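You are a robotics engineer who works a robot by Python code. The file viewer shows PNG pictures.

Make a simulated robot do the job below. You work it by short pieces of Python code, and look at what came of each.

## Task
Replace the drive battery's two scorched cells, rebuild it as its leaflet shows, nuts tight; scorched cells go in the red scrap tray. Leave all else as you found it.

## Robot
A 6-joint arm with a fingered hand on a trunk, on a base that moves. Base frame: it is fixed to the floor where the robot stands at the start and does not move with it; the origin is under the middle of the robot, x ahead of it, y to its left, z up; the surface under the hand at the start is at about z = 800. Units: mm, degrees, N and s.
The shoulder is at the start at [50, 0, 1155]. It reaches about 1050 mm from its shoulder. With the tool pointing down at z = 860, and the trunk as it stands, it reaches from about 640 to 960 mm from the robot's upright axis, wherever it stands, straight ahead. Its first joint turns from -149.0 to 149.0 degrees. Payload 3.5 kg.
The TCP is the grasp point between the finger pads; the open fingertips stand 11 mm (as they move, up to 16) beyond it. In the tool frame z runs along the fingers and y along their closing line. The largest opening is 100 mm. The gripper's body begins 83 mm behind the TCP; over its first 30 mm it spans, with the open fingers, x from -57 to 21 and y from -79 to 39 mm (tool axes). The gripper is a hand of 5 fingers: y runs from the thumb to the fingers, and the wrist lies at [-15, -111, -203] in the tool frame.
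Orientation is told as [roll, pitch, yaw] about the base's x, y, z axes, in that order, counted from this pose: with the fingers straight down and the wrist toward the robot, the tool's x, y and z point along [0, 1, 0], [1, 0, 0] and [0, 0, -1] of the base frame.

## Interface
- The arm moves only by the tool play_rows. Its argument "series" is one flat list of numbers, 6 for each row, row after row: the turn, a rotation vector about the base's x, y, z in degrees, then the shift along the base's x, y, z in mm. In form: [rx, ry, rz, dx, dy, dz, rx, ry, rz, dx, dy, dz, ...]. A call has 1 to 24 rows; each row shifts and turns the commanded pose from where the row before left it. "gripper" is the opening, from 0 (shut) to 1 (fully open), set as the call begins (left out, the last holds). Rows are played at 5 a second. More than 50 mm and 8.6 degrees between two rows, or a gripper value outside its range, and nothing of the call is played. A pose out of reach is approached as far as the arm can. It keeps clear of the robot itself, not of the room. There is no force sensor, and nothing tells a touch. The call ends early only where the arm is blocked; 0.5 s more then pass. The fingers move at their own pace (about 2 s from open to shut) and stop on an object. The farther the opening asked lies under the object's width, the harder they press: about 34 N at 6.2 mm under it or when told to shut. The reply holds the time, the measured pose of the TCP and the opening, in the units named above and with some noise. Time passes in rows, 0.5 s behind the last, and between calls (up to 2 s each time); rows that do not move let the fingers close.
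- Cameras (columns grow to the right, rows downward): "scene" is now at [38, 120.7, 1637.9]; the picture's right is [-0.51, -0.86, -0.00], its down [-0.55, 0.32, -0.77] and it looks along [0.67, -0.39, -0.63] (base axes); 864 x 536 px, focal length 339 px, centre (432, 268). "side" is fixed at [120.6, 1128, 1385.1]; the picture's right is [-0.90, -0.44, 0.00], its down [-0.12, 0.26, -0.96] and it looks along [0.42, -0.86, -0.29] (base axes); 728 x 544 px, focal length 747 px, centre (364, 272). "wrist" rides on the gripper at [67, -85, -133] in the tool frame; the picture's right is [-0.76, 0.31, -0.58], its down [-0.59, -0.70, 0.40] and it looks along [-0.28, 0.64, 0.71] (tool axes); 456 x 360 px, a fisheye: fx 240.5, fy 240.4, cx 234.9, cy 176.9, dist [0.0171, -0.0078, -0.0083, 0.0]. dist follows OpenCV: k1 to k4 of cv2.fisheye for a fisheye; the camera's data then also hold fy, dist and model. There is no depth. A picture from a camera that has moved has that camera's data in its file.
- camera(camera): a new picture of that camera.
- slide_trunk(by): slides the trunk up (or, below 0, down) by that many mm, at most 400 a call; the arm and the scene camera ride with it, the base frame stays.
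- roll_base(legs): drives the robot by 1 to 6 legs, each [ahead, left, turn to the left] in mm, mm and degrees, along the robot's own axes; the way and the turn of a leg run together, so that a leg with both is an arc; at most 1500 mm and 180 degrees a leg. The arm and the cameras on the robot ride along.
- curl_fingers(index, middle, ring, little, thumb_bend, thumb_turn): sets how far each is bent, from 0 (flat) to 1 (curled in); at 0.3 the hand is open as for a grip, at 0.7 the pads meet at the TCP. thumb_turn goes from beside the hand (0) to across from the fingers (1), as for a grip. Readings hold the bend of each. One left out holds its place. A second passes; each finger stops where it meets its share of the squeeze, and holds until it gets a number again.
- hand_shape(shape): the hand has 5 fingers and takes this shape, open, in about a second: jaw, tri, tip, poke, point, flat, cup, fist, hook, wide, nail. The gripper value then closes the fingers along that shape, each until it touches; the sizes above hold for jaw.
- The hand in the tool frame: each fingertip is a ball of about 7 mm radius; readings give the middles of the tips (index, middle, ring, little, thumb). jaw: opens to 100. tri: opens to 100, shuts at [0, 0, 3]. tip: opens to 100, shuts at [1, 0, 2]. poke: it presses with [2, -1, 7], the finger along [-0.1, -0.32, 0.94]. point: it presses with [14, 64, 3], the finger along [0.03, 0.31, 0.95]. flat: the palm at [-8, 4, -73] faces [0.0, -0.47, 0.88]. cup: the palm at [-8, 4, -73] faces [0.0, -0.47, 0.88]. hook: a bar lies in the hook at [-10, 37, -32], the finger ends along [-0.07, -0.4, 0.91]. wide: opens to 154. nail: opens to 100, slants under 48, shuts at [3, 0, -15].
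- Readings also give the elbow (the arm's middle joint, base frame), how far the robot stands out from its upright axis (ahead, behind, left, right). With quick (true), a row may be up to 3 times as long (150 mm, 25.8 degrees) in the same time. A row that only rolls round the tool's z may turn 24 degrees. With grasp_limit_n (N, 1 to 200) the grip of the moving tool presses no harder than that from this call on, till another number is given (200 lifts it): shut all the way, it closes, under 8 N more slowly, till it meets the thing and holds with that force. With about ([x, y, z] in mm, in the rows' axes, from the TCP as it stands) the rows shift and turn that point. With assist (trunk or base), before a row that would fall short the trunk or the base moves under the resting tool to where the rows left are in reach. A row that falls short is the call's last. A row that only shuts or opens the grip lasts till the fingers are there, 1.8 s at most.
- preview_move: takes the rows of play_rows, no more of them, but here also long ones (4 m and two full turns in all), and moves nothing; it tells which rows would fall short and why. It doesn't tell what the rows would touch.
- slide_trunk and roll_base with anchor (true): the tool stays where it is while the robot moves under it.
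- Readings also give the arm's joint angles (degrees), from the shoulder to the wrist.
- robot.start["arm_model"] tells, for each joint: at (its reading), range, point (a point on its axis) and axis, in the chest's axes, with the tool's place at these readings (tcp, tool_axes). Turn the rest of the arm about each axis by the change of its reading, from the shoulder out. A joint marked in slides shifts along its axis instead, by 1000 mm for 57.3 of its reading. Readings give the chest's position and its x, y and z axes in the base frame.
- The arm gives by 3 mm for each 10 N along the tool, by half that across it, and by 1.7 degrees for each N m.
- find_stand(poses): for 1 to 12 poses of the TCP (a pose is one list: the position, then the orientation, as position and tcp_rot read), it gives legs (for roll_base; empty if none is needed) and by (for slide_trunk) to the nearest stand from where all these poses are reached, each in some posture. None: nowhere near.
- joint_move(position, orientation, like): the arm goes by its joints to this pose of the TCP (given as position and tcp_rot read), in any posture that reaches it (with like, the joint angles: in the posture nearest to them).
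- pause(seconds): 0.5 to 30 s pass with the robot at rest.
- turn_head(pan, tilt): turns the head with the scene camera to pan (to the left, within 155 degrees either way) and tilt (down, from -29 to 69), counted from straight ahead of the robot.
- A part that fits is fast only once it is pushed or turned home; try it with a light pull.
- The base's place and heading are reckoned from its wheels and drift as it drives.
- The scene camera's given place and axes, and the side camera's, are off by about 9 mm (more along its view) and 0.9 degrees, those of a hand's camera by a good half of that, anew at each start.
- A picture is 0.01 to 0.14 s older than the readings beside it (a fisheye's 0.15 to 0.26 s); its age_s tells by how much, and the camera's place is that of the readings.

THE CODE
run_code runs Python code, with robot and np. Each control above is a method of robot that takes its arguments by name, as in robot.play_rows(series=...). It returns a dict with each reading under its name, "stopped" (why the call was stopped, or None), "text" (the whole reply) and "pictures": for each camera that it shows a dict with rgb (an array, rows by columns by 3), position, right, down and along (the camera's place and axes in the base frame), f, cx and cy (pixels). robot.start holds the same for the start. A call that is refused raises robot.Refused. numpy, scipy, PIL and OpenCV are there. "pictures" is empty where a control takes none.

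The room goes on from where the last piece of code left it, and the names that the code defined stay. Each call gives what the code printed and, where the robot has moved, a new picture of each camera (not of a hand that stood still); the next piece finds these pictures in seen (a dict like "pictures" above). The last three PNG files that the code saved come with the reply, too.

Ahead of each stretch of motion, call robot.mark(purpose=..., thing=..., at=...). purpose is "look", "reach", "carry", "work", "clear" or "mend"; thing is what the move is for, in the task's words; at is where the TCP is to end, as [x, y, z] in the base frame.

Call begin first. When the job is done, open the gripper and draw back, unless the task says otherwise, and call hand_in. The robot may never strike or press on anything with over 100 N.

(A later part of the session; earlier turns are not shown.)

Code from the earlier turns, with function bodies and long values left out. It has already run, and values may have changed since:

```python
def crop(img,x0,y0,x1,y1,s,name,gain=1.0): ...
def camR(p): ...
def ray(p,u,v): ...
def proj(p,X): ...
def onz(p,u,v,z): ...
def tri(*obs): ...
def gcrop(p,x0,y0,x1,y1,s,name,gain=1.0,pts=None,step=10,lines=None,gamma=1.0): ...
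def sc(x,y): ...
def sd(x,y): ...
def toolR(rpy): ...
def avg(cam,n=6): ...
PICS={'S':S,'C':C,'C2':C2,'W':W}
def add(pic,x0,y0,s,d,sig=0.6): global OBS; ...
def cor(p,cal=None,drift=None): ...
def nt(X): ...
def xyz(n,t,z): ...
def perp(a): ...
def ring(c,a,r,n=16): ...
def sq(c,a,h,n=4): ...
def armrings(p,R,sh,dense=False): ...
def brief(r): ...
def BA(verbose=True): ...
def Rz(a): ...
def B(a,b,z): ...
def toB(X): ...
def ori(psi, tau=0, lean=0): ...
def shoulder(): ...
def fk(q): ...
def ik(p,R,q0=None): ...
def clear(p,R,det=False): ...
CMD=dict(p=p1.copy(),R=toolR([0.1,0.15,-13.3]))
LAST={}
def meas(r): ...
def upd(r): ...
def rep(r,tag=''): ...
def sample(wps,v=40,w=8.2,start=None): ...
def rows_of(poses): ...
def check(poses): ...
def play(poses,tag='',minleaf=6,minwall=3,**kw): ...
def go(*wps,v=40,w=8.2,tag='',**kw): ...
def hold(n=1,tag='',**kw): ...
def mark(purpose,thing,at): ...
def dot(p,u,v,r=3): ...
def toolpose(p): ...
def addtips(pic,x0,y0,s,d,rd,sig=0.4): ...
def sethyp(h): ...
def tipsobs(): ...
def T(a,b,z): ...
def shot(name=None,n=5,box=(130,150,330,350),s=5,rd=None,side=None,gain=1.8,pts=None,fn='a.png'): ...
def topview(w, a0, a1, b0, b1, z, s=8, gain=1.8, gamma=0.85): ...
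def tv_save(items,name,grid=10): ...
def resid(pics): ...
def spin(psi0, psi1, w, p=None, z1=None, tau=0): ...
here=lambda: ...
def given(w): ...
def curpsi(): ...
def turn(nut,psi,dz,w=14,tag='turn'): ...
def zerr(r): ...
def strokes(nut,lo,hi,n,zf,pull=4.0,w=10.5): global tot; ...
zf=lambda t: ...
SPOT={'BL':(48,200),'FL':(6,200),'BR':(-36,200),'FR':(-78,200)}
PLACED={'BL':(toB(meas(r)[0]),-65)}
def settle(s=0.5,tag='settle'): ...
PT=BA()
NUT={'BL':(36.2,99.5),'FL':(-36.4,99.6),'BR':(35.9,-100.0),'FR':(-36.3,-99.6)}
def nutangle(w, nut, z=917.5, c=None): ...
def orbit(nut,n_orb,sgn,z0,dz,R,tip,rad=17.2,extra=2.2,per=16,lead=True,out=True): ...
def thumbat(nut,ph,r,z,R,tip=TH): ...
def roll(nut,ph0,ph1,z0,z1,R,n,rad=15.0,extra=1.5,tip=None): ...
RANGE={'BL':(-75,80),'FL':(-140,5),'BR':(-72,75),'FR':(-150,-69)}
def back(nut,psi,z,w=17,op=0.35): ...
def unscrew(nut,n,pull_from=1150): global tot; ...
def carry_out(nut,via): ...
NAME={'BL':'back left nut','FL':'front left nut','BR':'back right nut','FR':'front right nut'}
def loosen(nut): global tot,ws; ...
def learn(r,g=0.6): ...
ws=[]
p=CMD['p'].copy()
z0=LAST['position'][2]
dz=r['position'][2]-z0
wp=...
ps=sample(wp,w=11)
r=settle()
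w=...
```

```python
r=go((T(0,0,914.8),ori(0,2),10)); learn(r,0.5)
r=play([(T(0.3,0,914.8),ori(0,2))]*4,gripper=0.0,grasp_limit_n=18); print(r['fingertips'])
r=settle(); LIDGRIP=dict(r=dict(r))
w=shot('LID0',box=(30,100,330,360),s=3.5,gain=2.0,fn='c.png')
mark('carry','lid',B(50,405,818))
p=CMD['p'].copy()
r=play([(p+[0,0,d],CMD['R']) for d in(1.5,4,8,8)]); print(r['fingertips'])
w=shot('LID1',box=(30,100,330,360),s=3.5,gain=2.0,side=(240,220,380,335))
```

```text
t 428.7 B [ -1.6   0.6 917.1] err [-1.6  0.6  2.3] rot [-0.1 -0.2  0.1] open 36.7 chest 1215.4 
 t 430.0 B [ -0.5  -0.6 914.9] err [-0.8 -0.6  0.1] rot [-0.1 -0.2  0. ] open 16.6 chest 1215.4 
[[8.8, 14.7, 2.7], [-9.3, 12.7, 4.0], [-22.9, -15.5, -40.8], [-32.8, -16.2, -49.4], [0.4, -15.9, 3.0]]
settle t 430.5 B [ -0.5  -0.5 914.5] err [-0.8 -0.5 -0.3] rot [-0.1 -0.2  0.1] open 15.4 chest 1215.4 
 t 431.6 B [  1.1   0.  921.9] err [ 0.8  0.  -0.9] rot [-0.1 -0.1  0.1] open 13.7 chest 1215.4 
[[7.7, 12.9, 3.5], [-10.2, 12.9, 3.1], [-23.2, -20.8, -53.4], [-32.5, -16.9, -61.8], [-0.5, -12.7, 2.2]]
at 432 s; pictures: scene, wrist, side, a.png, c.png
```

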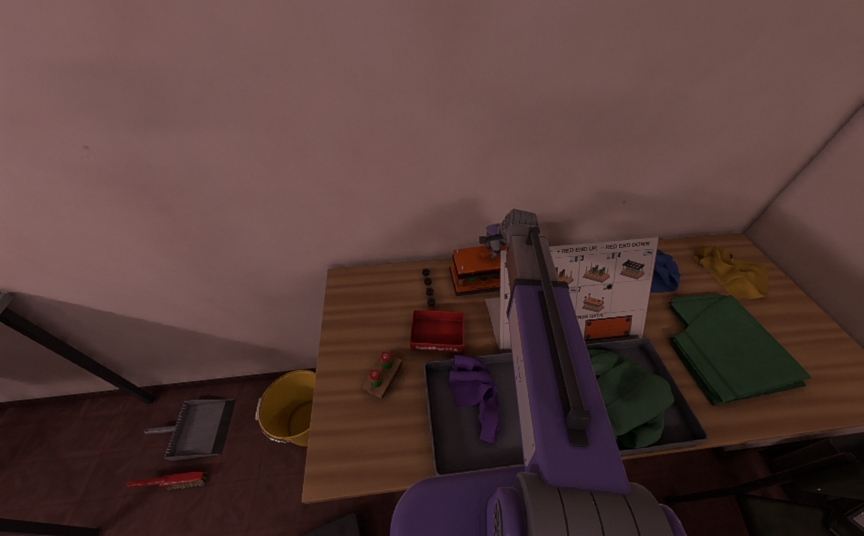

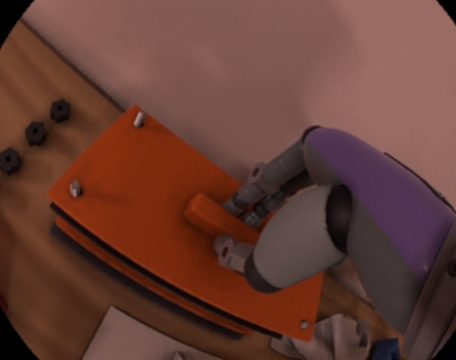

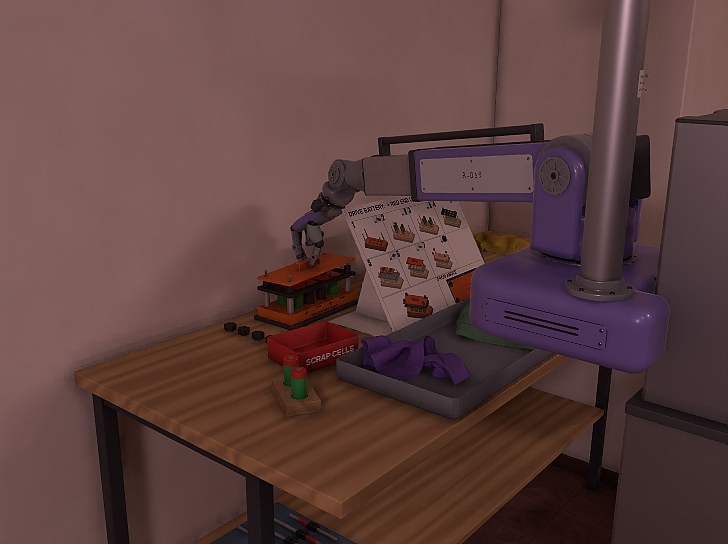

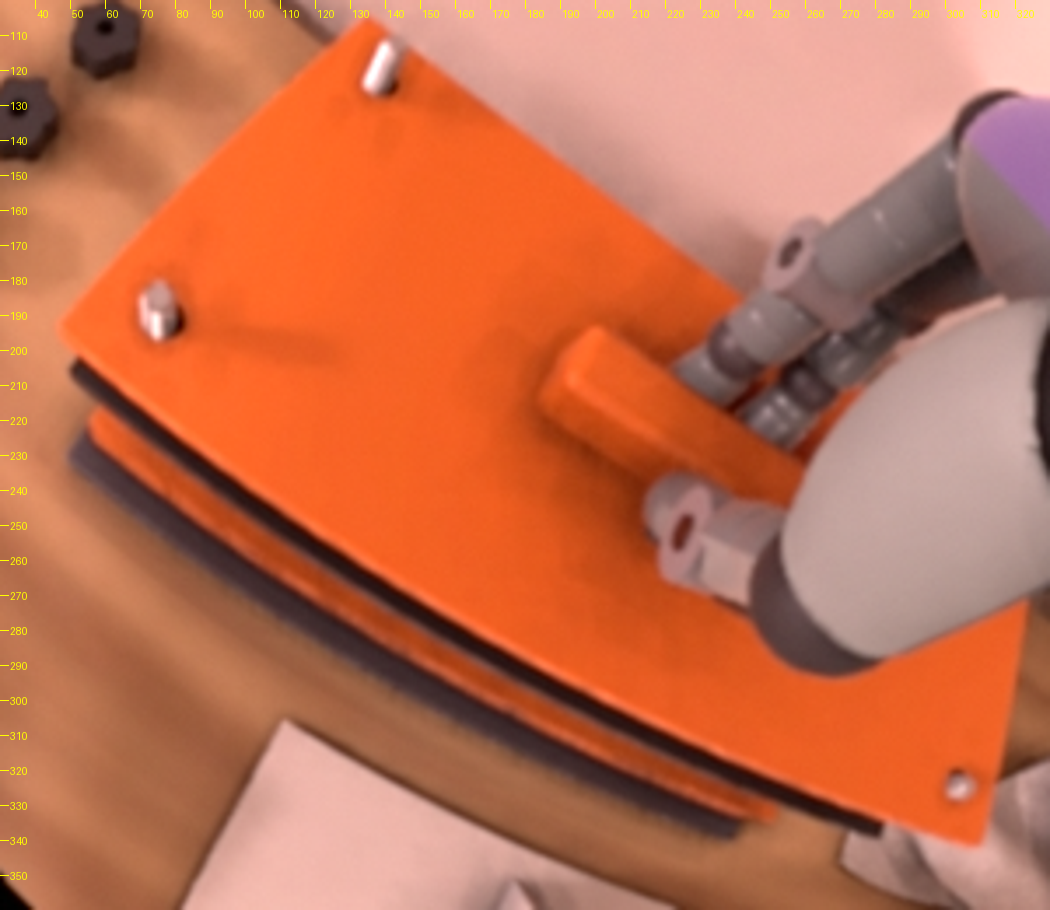

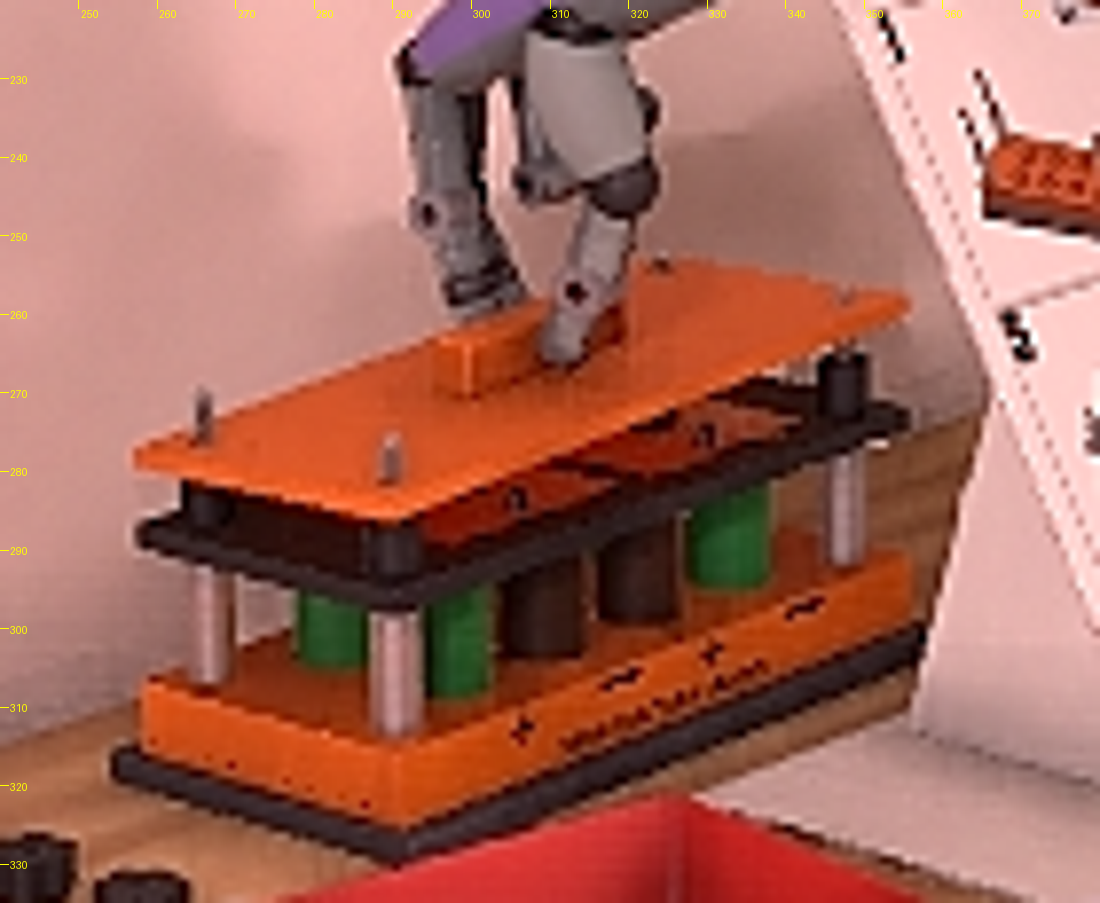

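```python
print(ori(0,2,-5)@[1,0,0])
p=CMD['p'].copy()
r=play([(p+[0,0,0.5],ori(0,2,-2.5)),(p+[0,0,1.5],ori(0,2,-5)),(p+[0,0,3],ori(0,2,-5)),(p+[0,0,3],ori(0,2,-5))],grasp_limit_n=26); print(r['fingertips'])
r=settle()
w=shot('LID2',box=(30,100,330,360),s=3.5,gain=2.0,side=(240,220,380,335))
```

```text
[0.2 1.  0.1]
 t 432.5 B [  0.4  -1.  924. ] err [ 0.1 -1.  -1.8] rot [-0.4  0.1  0.4] open 11.5 chest 1215.4 
[[6.5, 12.1, 3.6], [-9.2, 12.0, 3.9], [-22.9, -20.1, -54.9], [-32.0, -17.4, -63.1], [-1.4, -13.0, 2.1]]
settle t 433.0 B [  0.4  -1.  923.9] err [ 0.1 -1.  -1.9] rot [-0.4  0.1  0.4] open 11.5 chest 1215.4
at 433 s; pictures: scene, wrist, side, a.png, c.png
```

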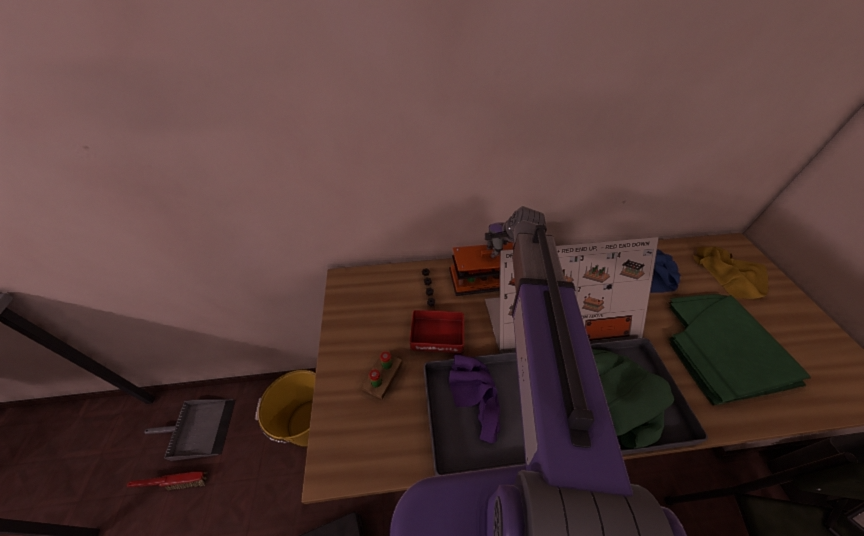

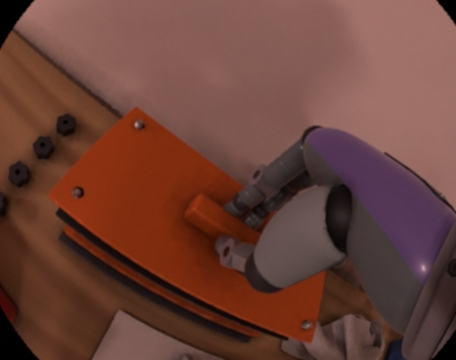

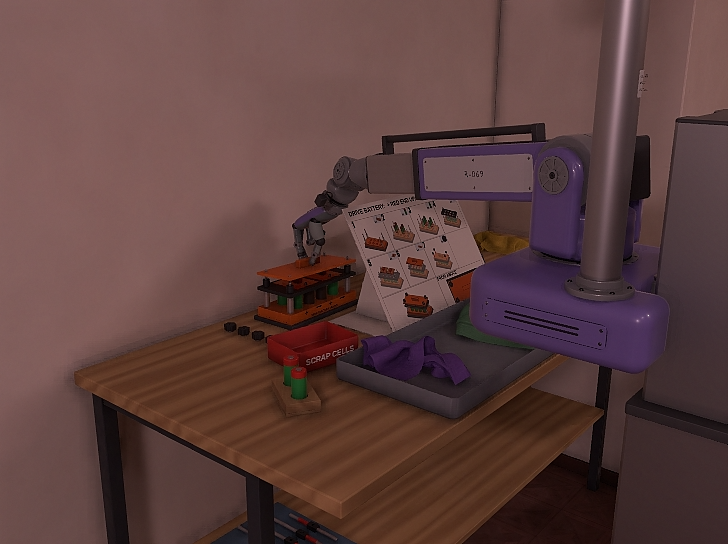

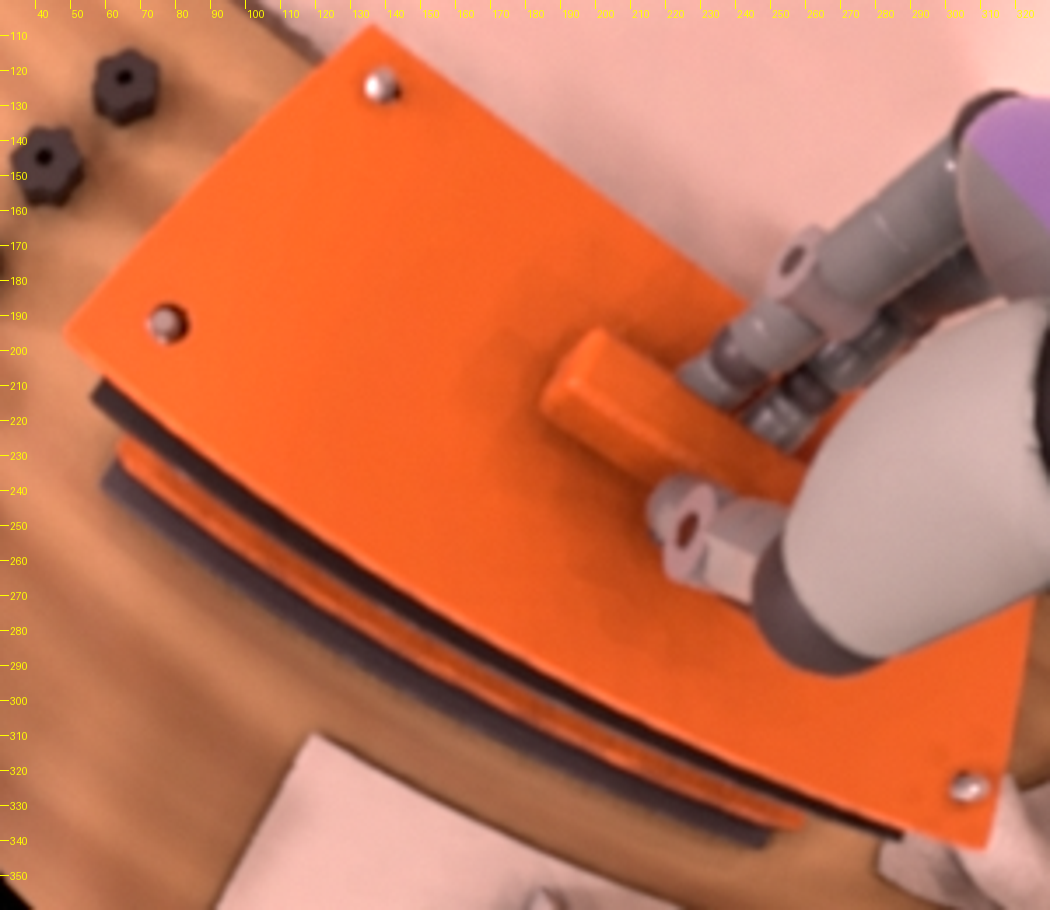

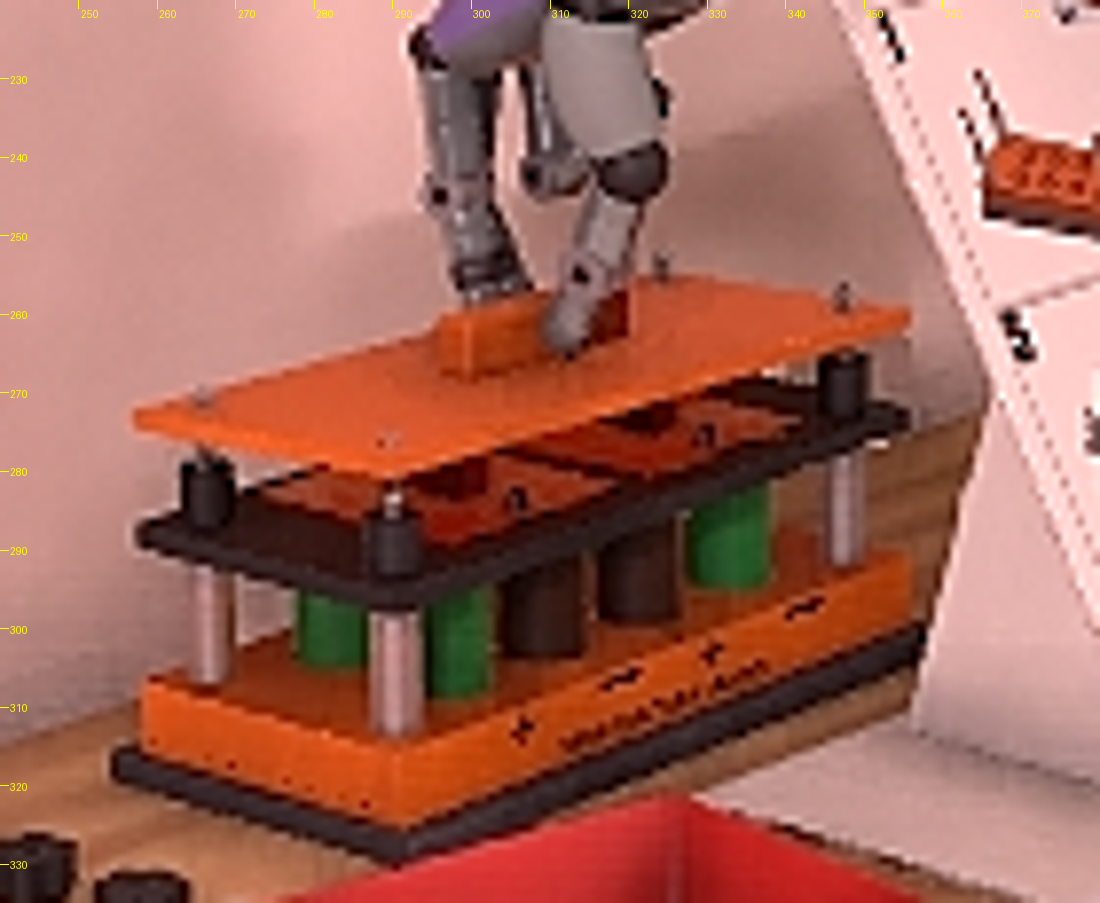

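```python
LIDSPOT=(55,405); RL=ori(0,2,-3.7)
p=CMD['p'].copy()
wp=[(p+[0,0,4],RL,4),(p+[0,0,20],RL,7),(T(10,60,958),RL),(T(50,330,945),RL),(T(*LIDSPOT,890),RL),(T(*LIDSPOT,830),RL,22)]
ps=sample(wp); print(check(ps))
r=play(ps); r=settle(); learn(r)
w=shot('LID3',box=(30,100,330,360),s=3.5,gain=2.0,side=(90,240,380,400))
s=avg('side',6); gcrop(s,245,240,375,335,9,'b.png',2.2)
```

```text
{'n': 18, 'leaf': 23, 'wall': 27, 'table': 54, 'ext': (7.3, 13.4), 'q4': 16, 'q5': (-51, -42), 'q6': 30}
 t 437.2 B [ 54.6 406.4 828. ] err [-0.4  1.4 -2. ] rot [0.1 0.1 0.1] open 10.8 chest 1214.8 
settle t 437.7 B [ 54.7 406.3 828.1] err [-0.3  1.3 -1.9] rot [0.1 0.1 0.1] open 10.8 chest 1214.8
at 438 s; pictures: scene, wrist, side, a.png, c.png, b.png
```

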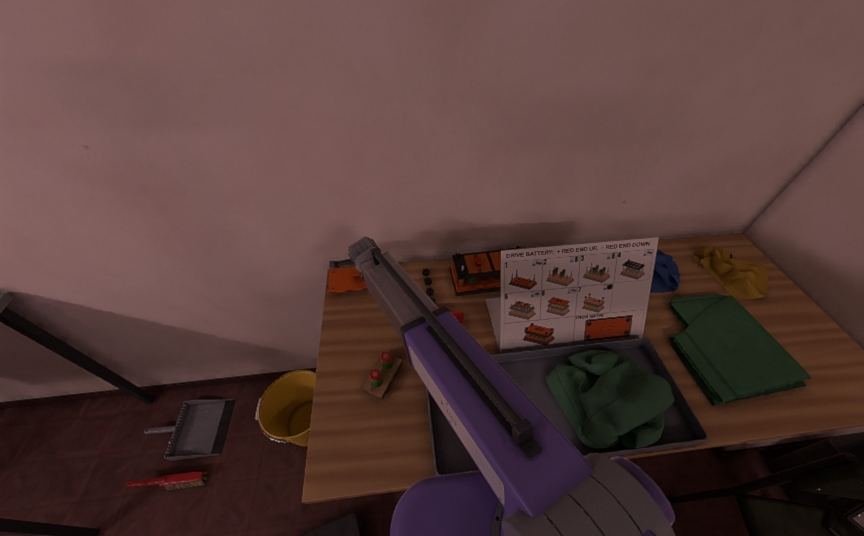

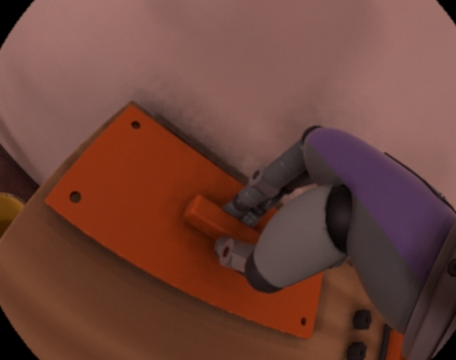

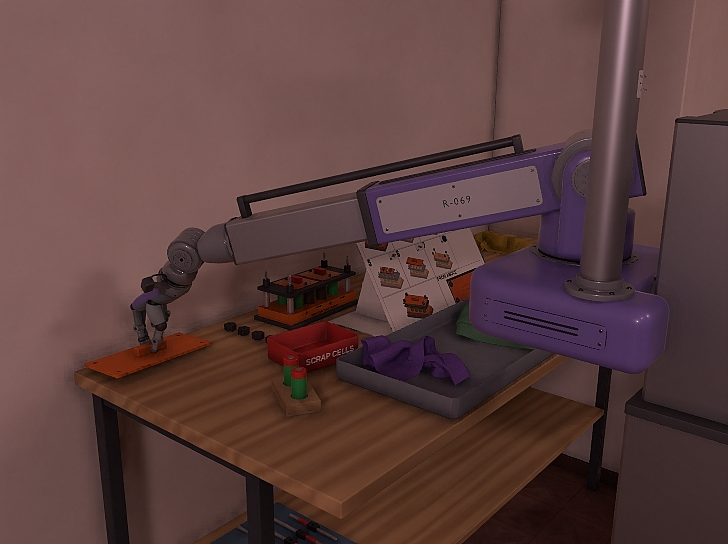

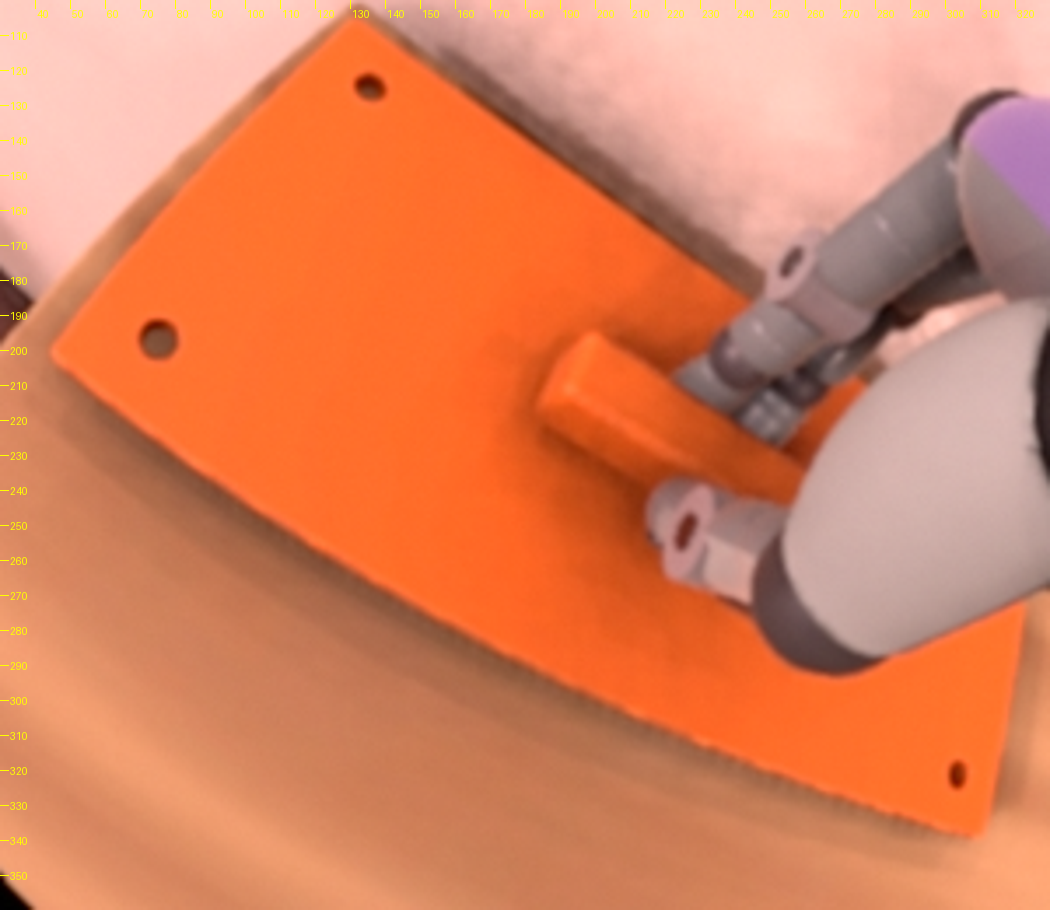

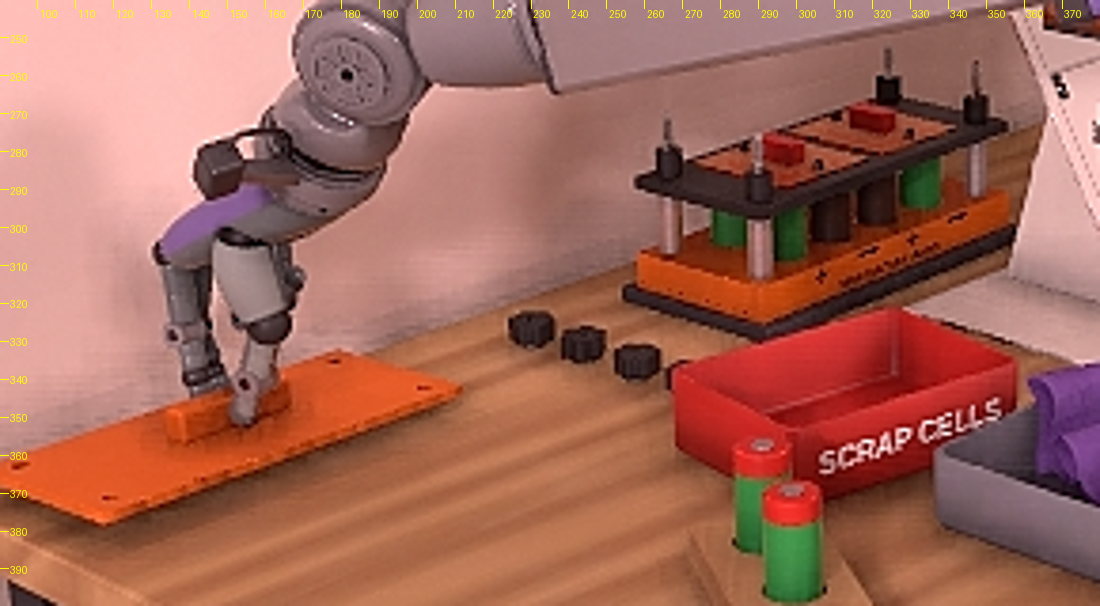

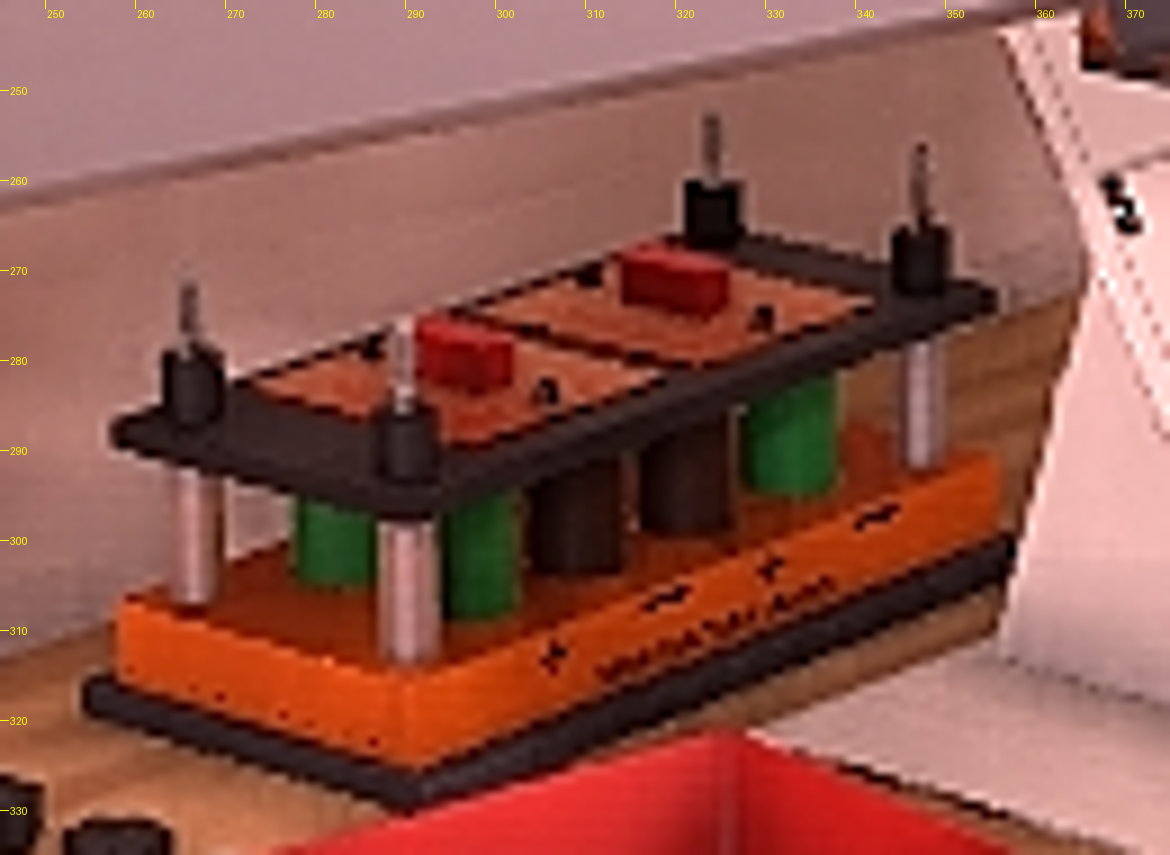

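```python
r=go((T(*LIDSPOT,821),RL,6),(T(*LIDSPOT,815.8),RL,3))
mark('clear','lid',B(*LIDSPOT,860))
r=hold(1,gripper=0.36); r=settle(); LIDPLACED=dict(r); learn(r,0.3)
w=shot('LID4',box=(30,100,330,360),s=3,gain=2.0,fn='c.png')
mark('reach','left copper plate',B(0,38,895))
wp=[(T(*LIDSPOT,850),RL,25),(T(30,330,935),ori(-25)),(T(0,130,965),ori(-75)),(T(0,38,950),ori(-90),30)]
ps=sample(wp,w=11); print(check(ps))
r=play(ps,quick=True); r=settle(); learn(r)
w=shot('W32',box=(60,60,330,340),s=4,gain=2.0)
tv_save([(w,-60,60,-125,125,885,5,2.2)],'b.png')
```

```text
t 438.8 B [ 55.1 404.7 818.7] err [ 0.1 -0.3  2.9] rot [-0.  -0.2  0.2] open 11.6 chest 1214.9 
 t 440.5 B [ 54.7 404.7 818.6] err [-0.3 -0.3  2.8] rot [-0.  -0.4  0.1] open 41.4 chest 1215.6 
settle t 441.0 B [ 56.1 403.  819.7] err [ 1.1 -2.   3.9] rot [-0.1 -0.6 -0. ] open 39.3 chest 1215.6 
{'n': 14, 'leaf': 74, 'wall': 27, 'table': 52, 'ext': (9.9, 13.4), 'q4': 37, 'q5': (-87, -42), 'q6': 95}
 t 444.3 B [ -0.7  38.8 948.8] err [-0.7  0.8 -1.2] rot [0.2 0.  0.1] open 38.9 chest 1214.9 
settle t 444.8 B [ -0.7  39.  948.7] err [-0.7  1.  -1.3] rot [0.1 0.  0.2] open 38.9 chest 1214.9
at 445 s; pictures: scene, wrist, side, c.png, a.png, b.png
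```

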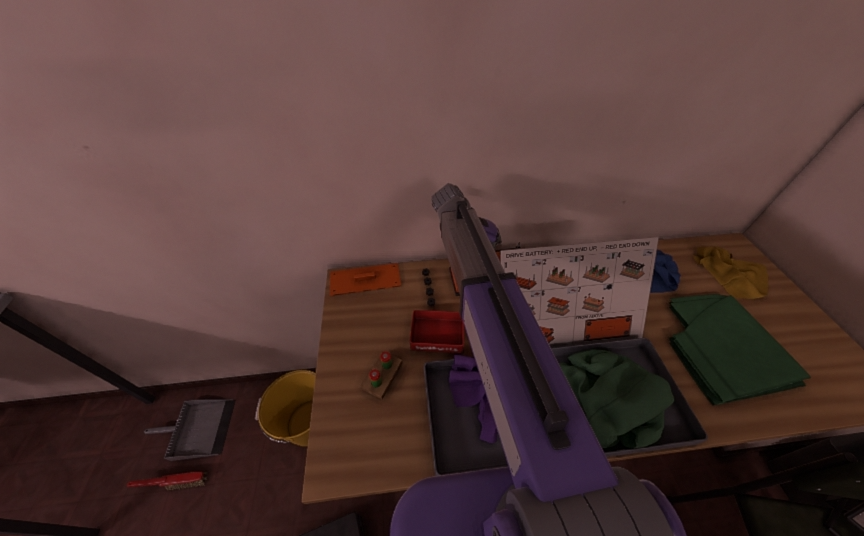

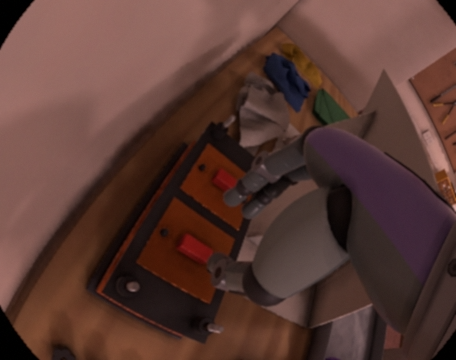

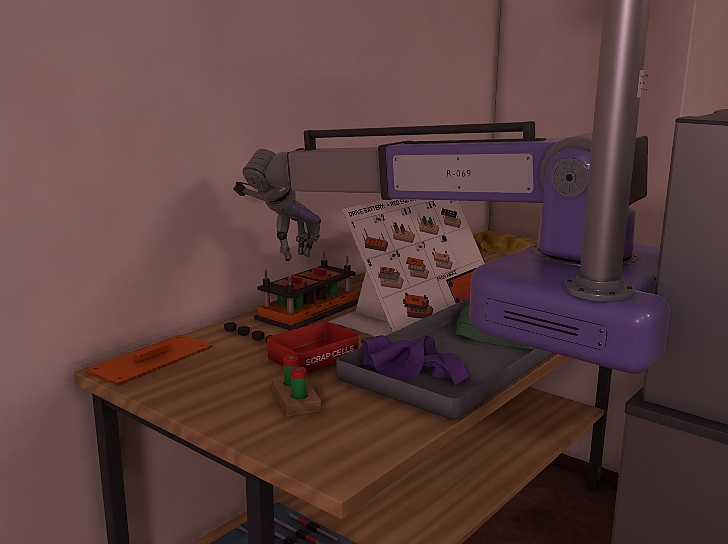

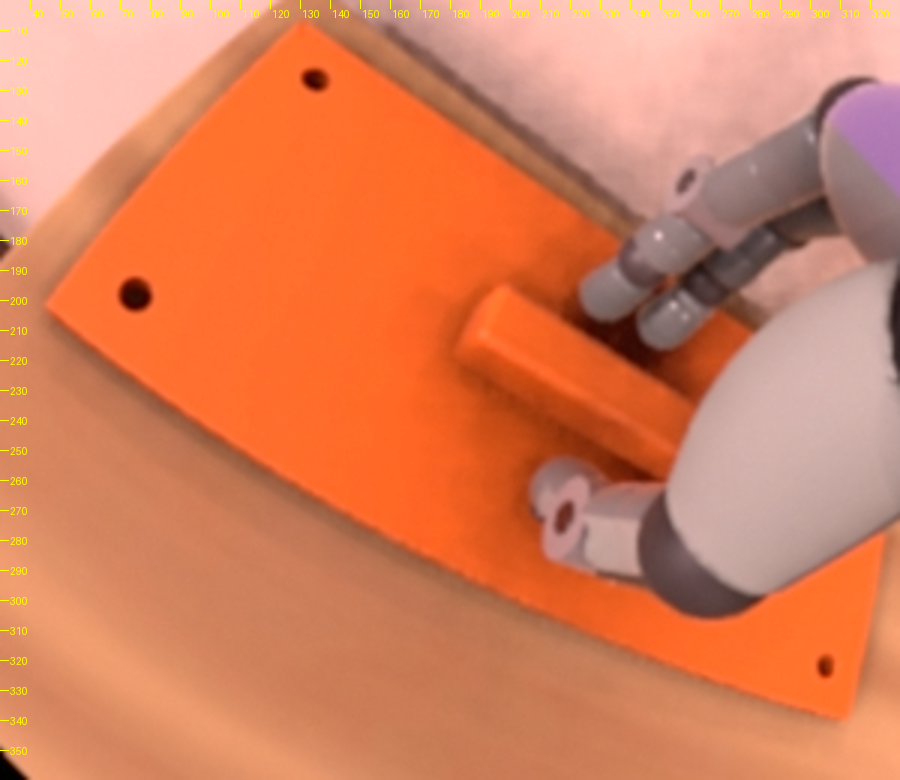

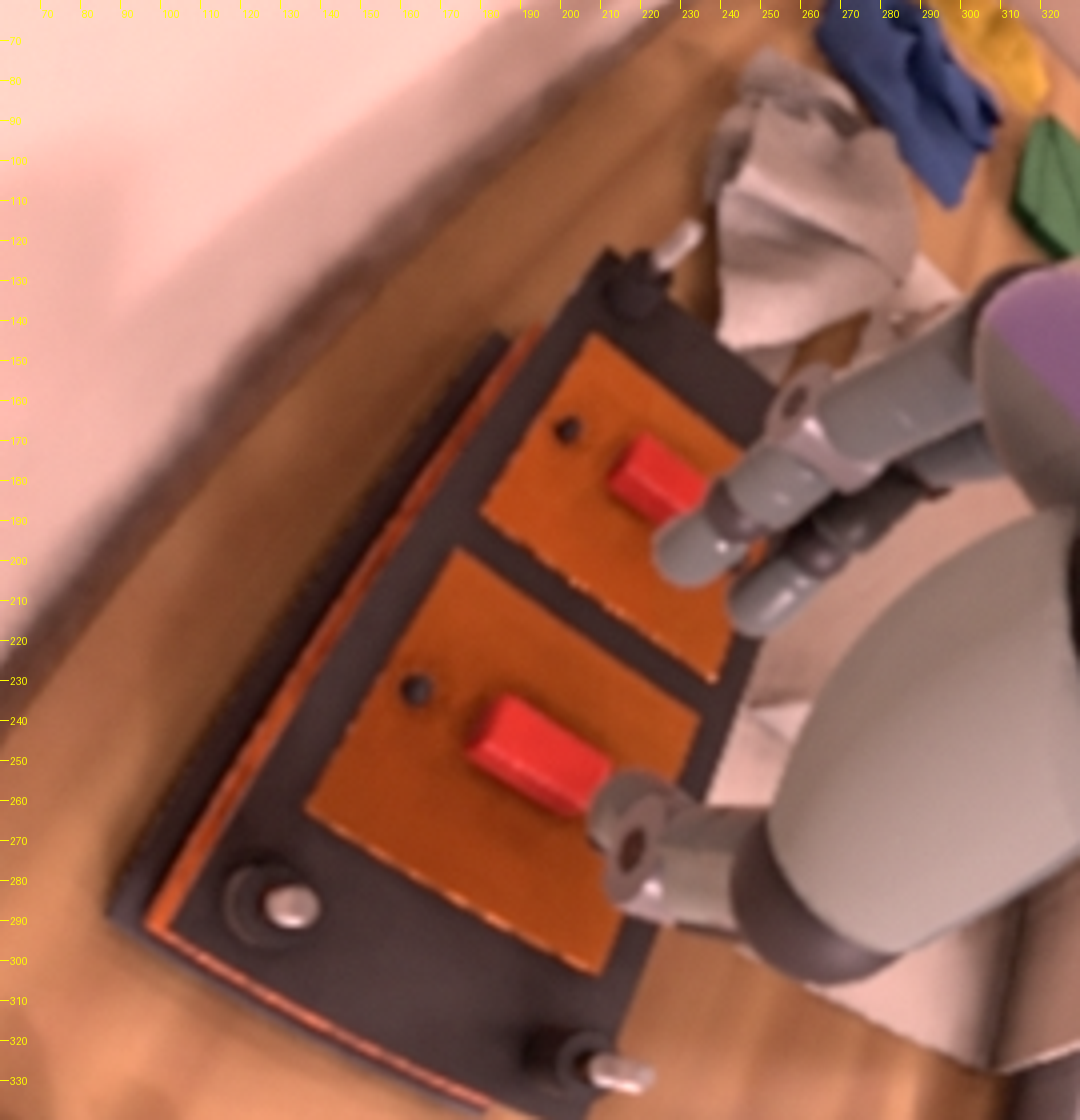

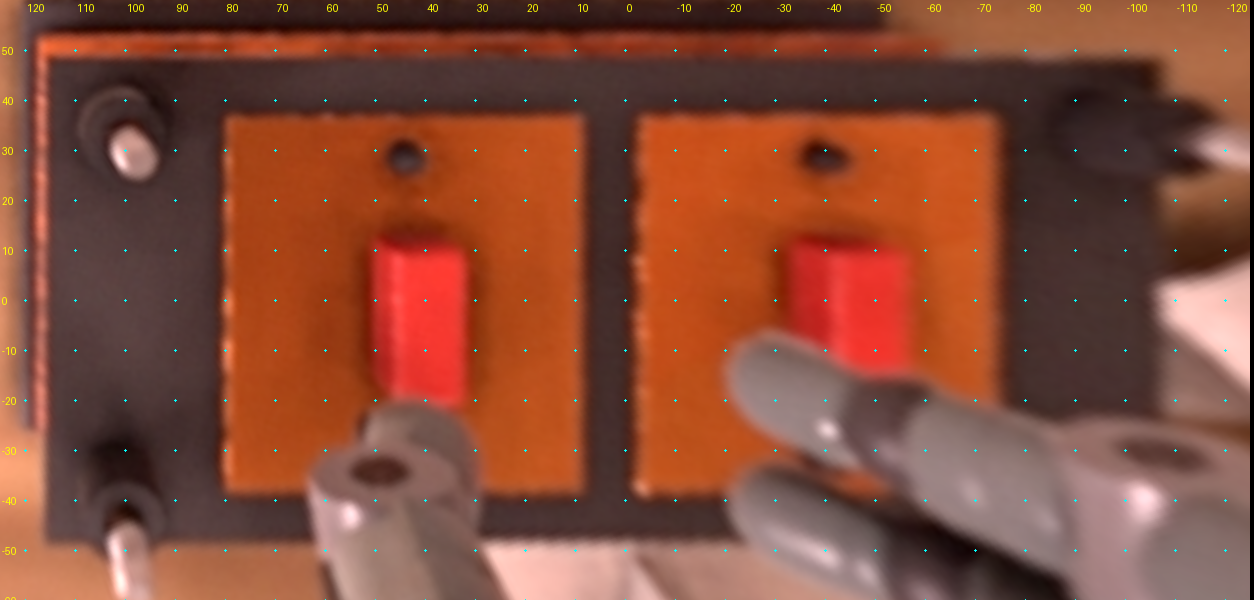

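```python
tv_save([(PICS['LID4'],-10,120,280,530,805.5,5,1.6)],'b.png')
PL={'L':(-0.3,42.3),'R':(-0.5,-42.3)}
mark('reach','left copper plate',B(*PL['L'],892.5))
r=go((T(*PL['L'],903),ori(-90),25),gripper=0.28); learn(r)
r=go((T(*PL['L'],892.3),ori(-90),6)); print(r['fingertips'])
r=settle()
w=shot('W33',box=(130,130,330,330),s=5,gain=2.0,side=(245,220,375,320))
```

```text
t 445.9 B [  0.   41.5 902.5] err [ 0.3 -0.8 -0.5] rot [0.1 0.  0.2] open 27.4 chest 1214.9 
 t 446.8 B [ -0.2  40.5 894.4] err [ 0.1 -1.8  2.1] rot [0.2 0.  0.2] open 26.5 chest 1215.1 
[[7.9, 20.8, 4.4], [-8.6, 21.3, 4.0], [-24.5, -16.3, -41.0], [-33.0, -17.0, -49.0], [-1.4, -21.3, 3.1]]
settle t 447.3 B [ -0.2  40.5 894.2] err [ 0.1 -1.8  1.9] rot [0.3 0.  0.2] open 27.5 chest 1214.9
at 447 s; pictures: scene, wrist, side, b.png, a.png, c.png
```

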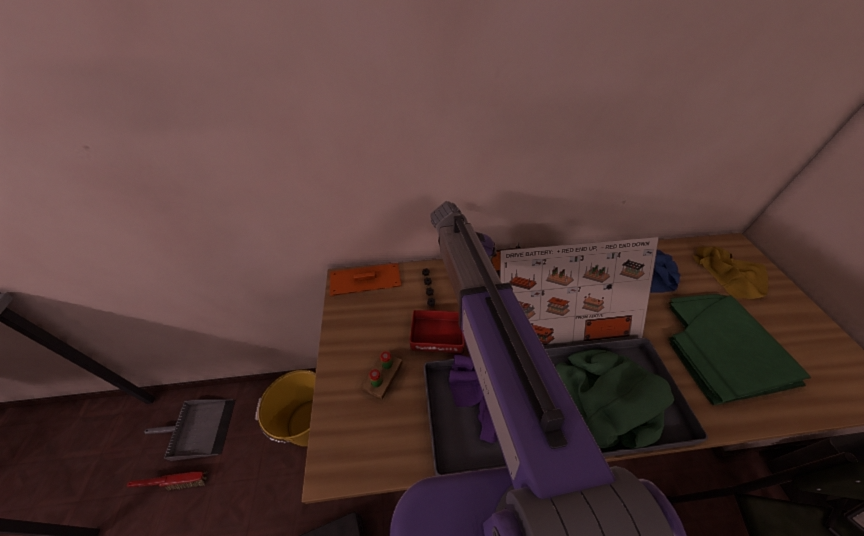

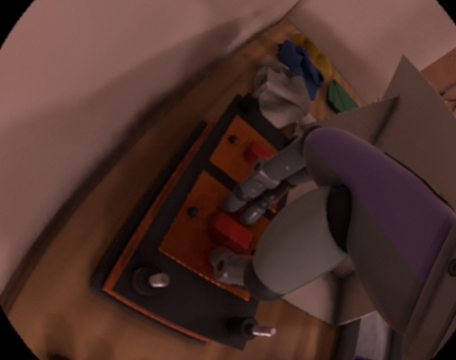

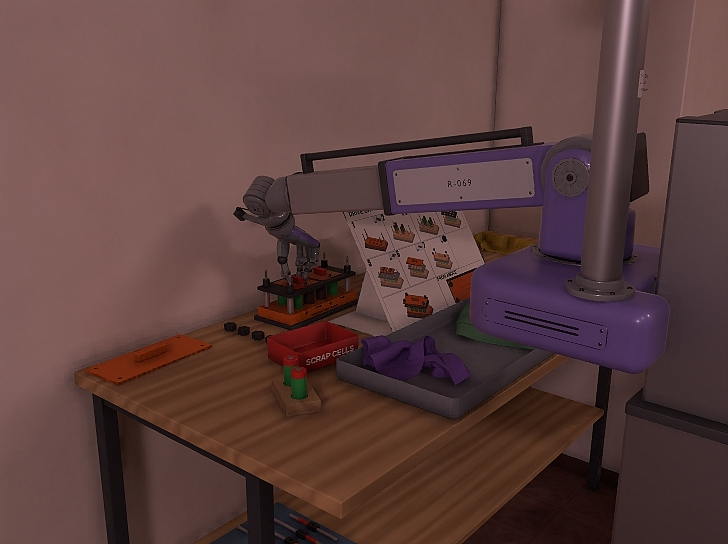

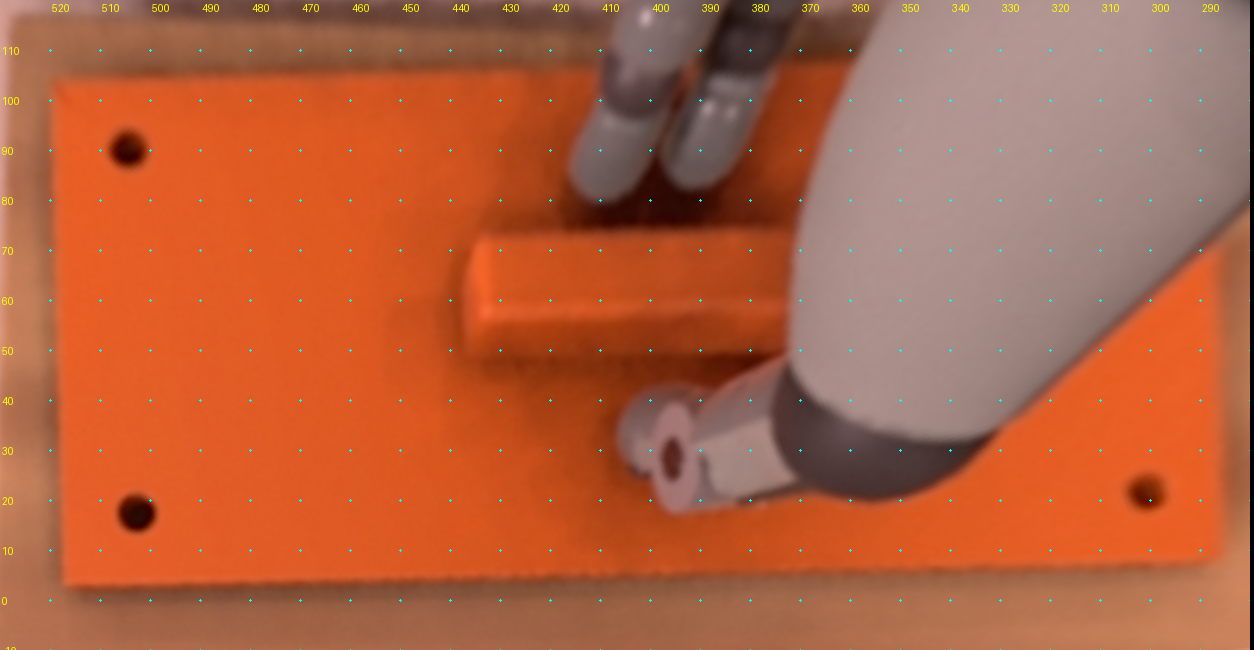

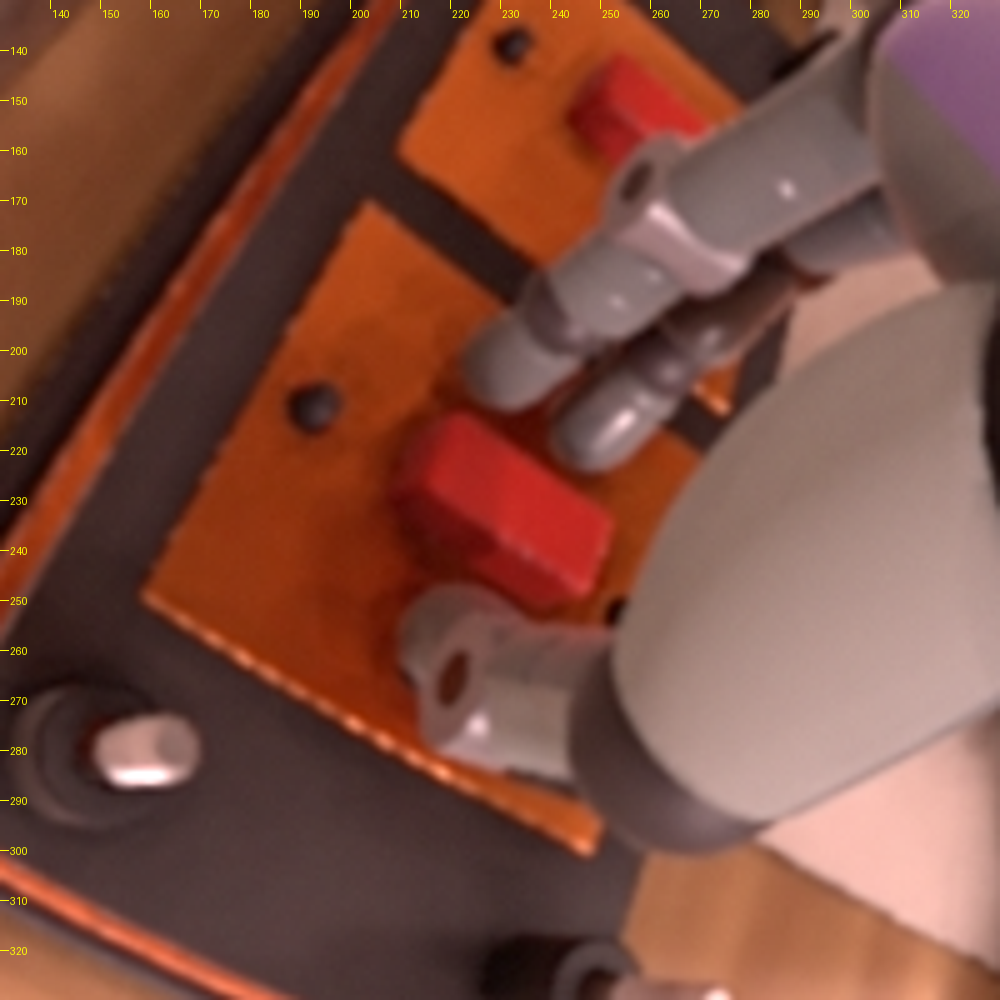

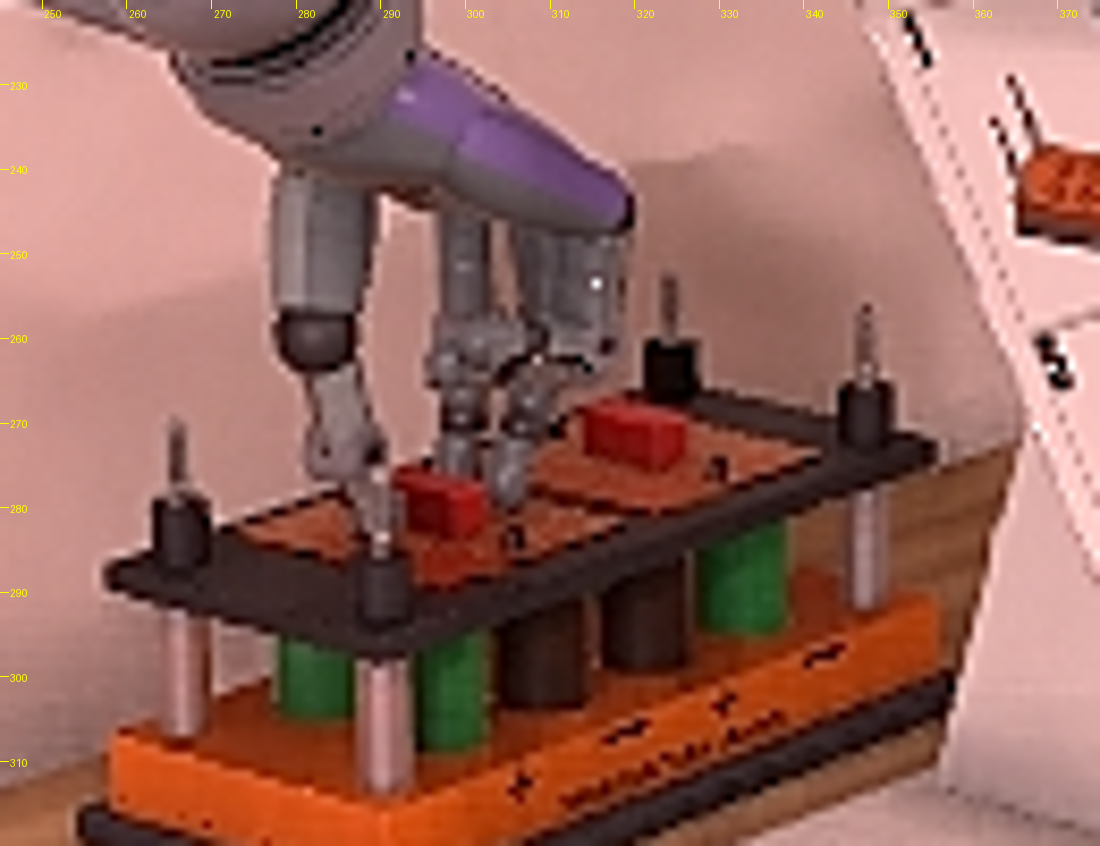

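```python
A_,B_=cor(PICS['W32']),cor(PICS['W33']); Sd=cor(PICS['W33']['side'])
def t2(a,b,c=None):
    o=[(A_,60+a[0]/4,60+a[1]/4),(B_,130+b[0]/5,130+b[1]/5)]
    if c: o.append((Sd,245+c[0]/9,240+c[1]/9))
    X,e=tri(*o); return toB(X),e
print('BL',t2((305,806),(141,596)),t2((305,806),(141,596),(245,384)))
print('BR',t2((457,547),(370,199)))
print('FL',t2((601,975),(594,855)),t2((601,975),(594,855),(462,447)))
print('R BL',t2((481,511),(398,155)),'R FL',t2((715,682),(728,415),(712,368)))
print('handle',t2((513,695),(463,413)),'R',t2((645,433),(622,55)))
tv_save([(PICS['W33'],-55,55,-5,90,881,6,2.2),(PICS['W33'],-55,55,-5,90,893,6,2.2)],'b.png')
```

```text
BL (array([ 38.3,  80.1, 891.6]), [0.6, 0.6]) (array([ 37.2,  78.5, 883.4]), [0.7, 1.1, 1.1])
BR (array([ 38.3,  12.6, 892.3]), [0.3, 0.3])
FL (array([-39.2,  78.4, 883.6]), [0.9, 0.9]) (array([-38.4,  79.3, 883.2]), [1.2, 1.7, 2.4])
R BL (array([ 37. ,  -2.5, 886.5]), [0.1, 0.1]) R FL (array([-41.4,  -7. , 880.9]), [1.4, 0.7, 1.2])
handle (array([ 13.1,  37.1, 898.1]), [1.0, 1.0]) R (array([ 12.9, -46. , 896.4]), [0.4, 0.4])
at 447 s; pictures: b.png
```

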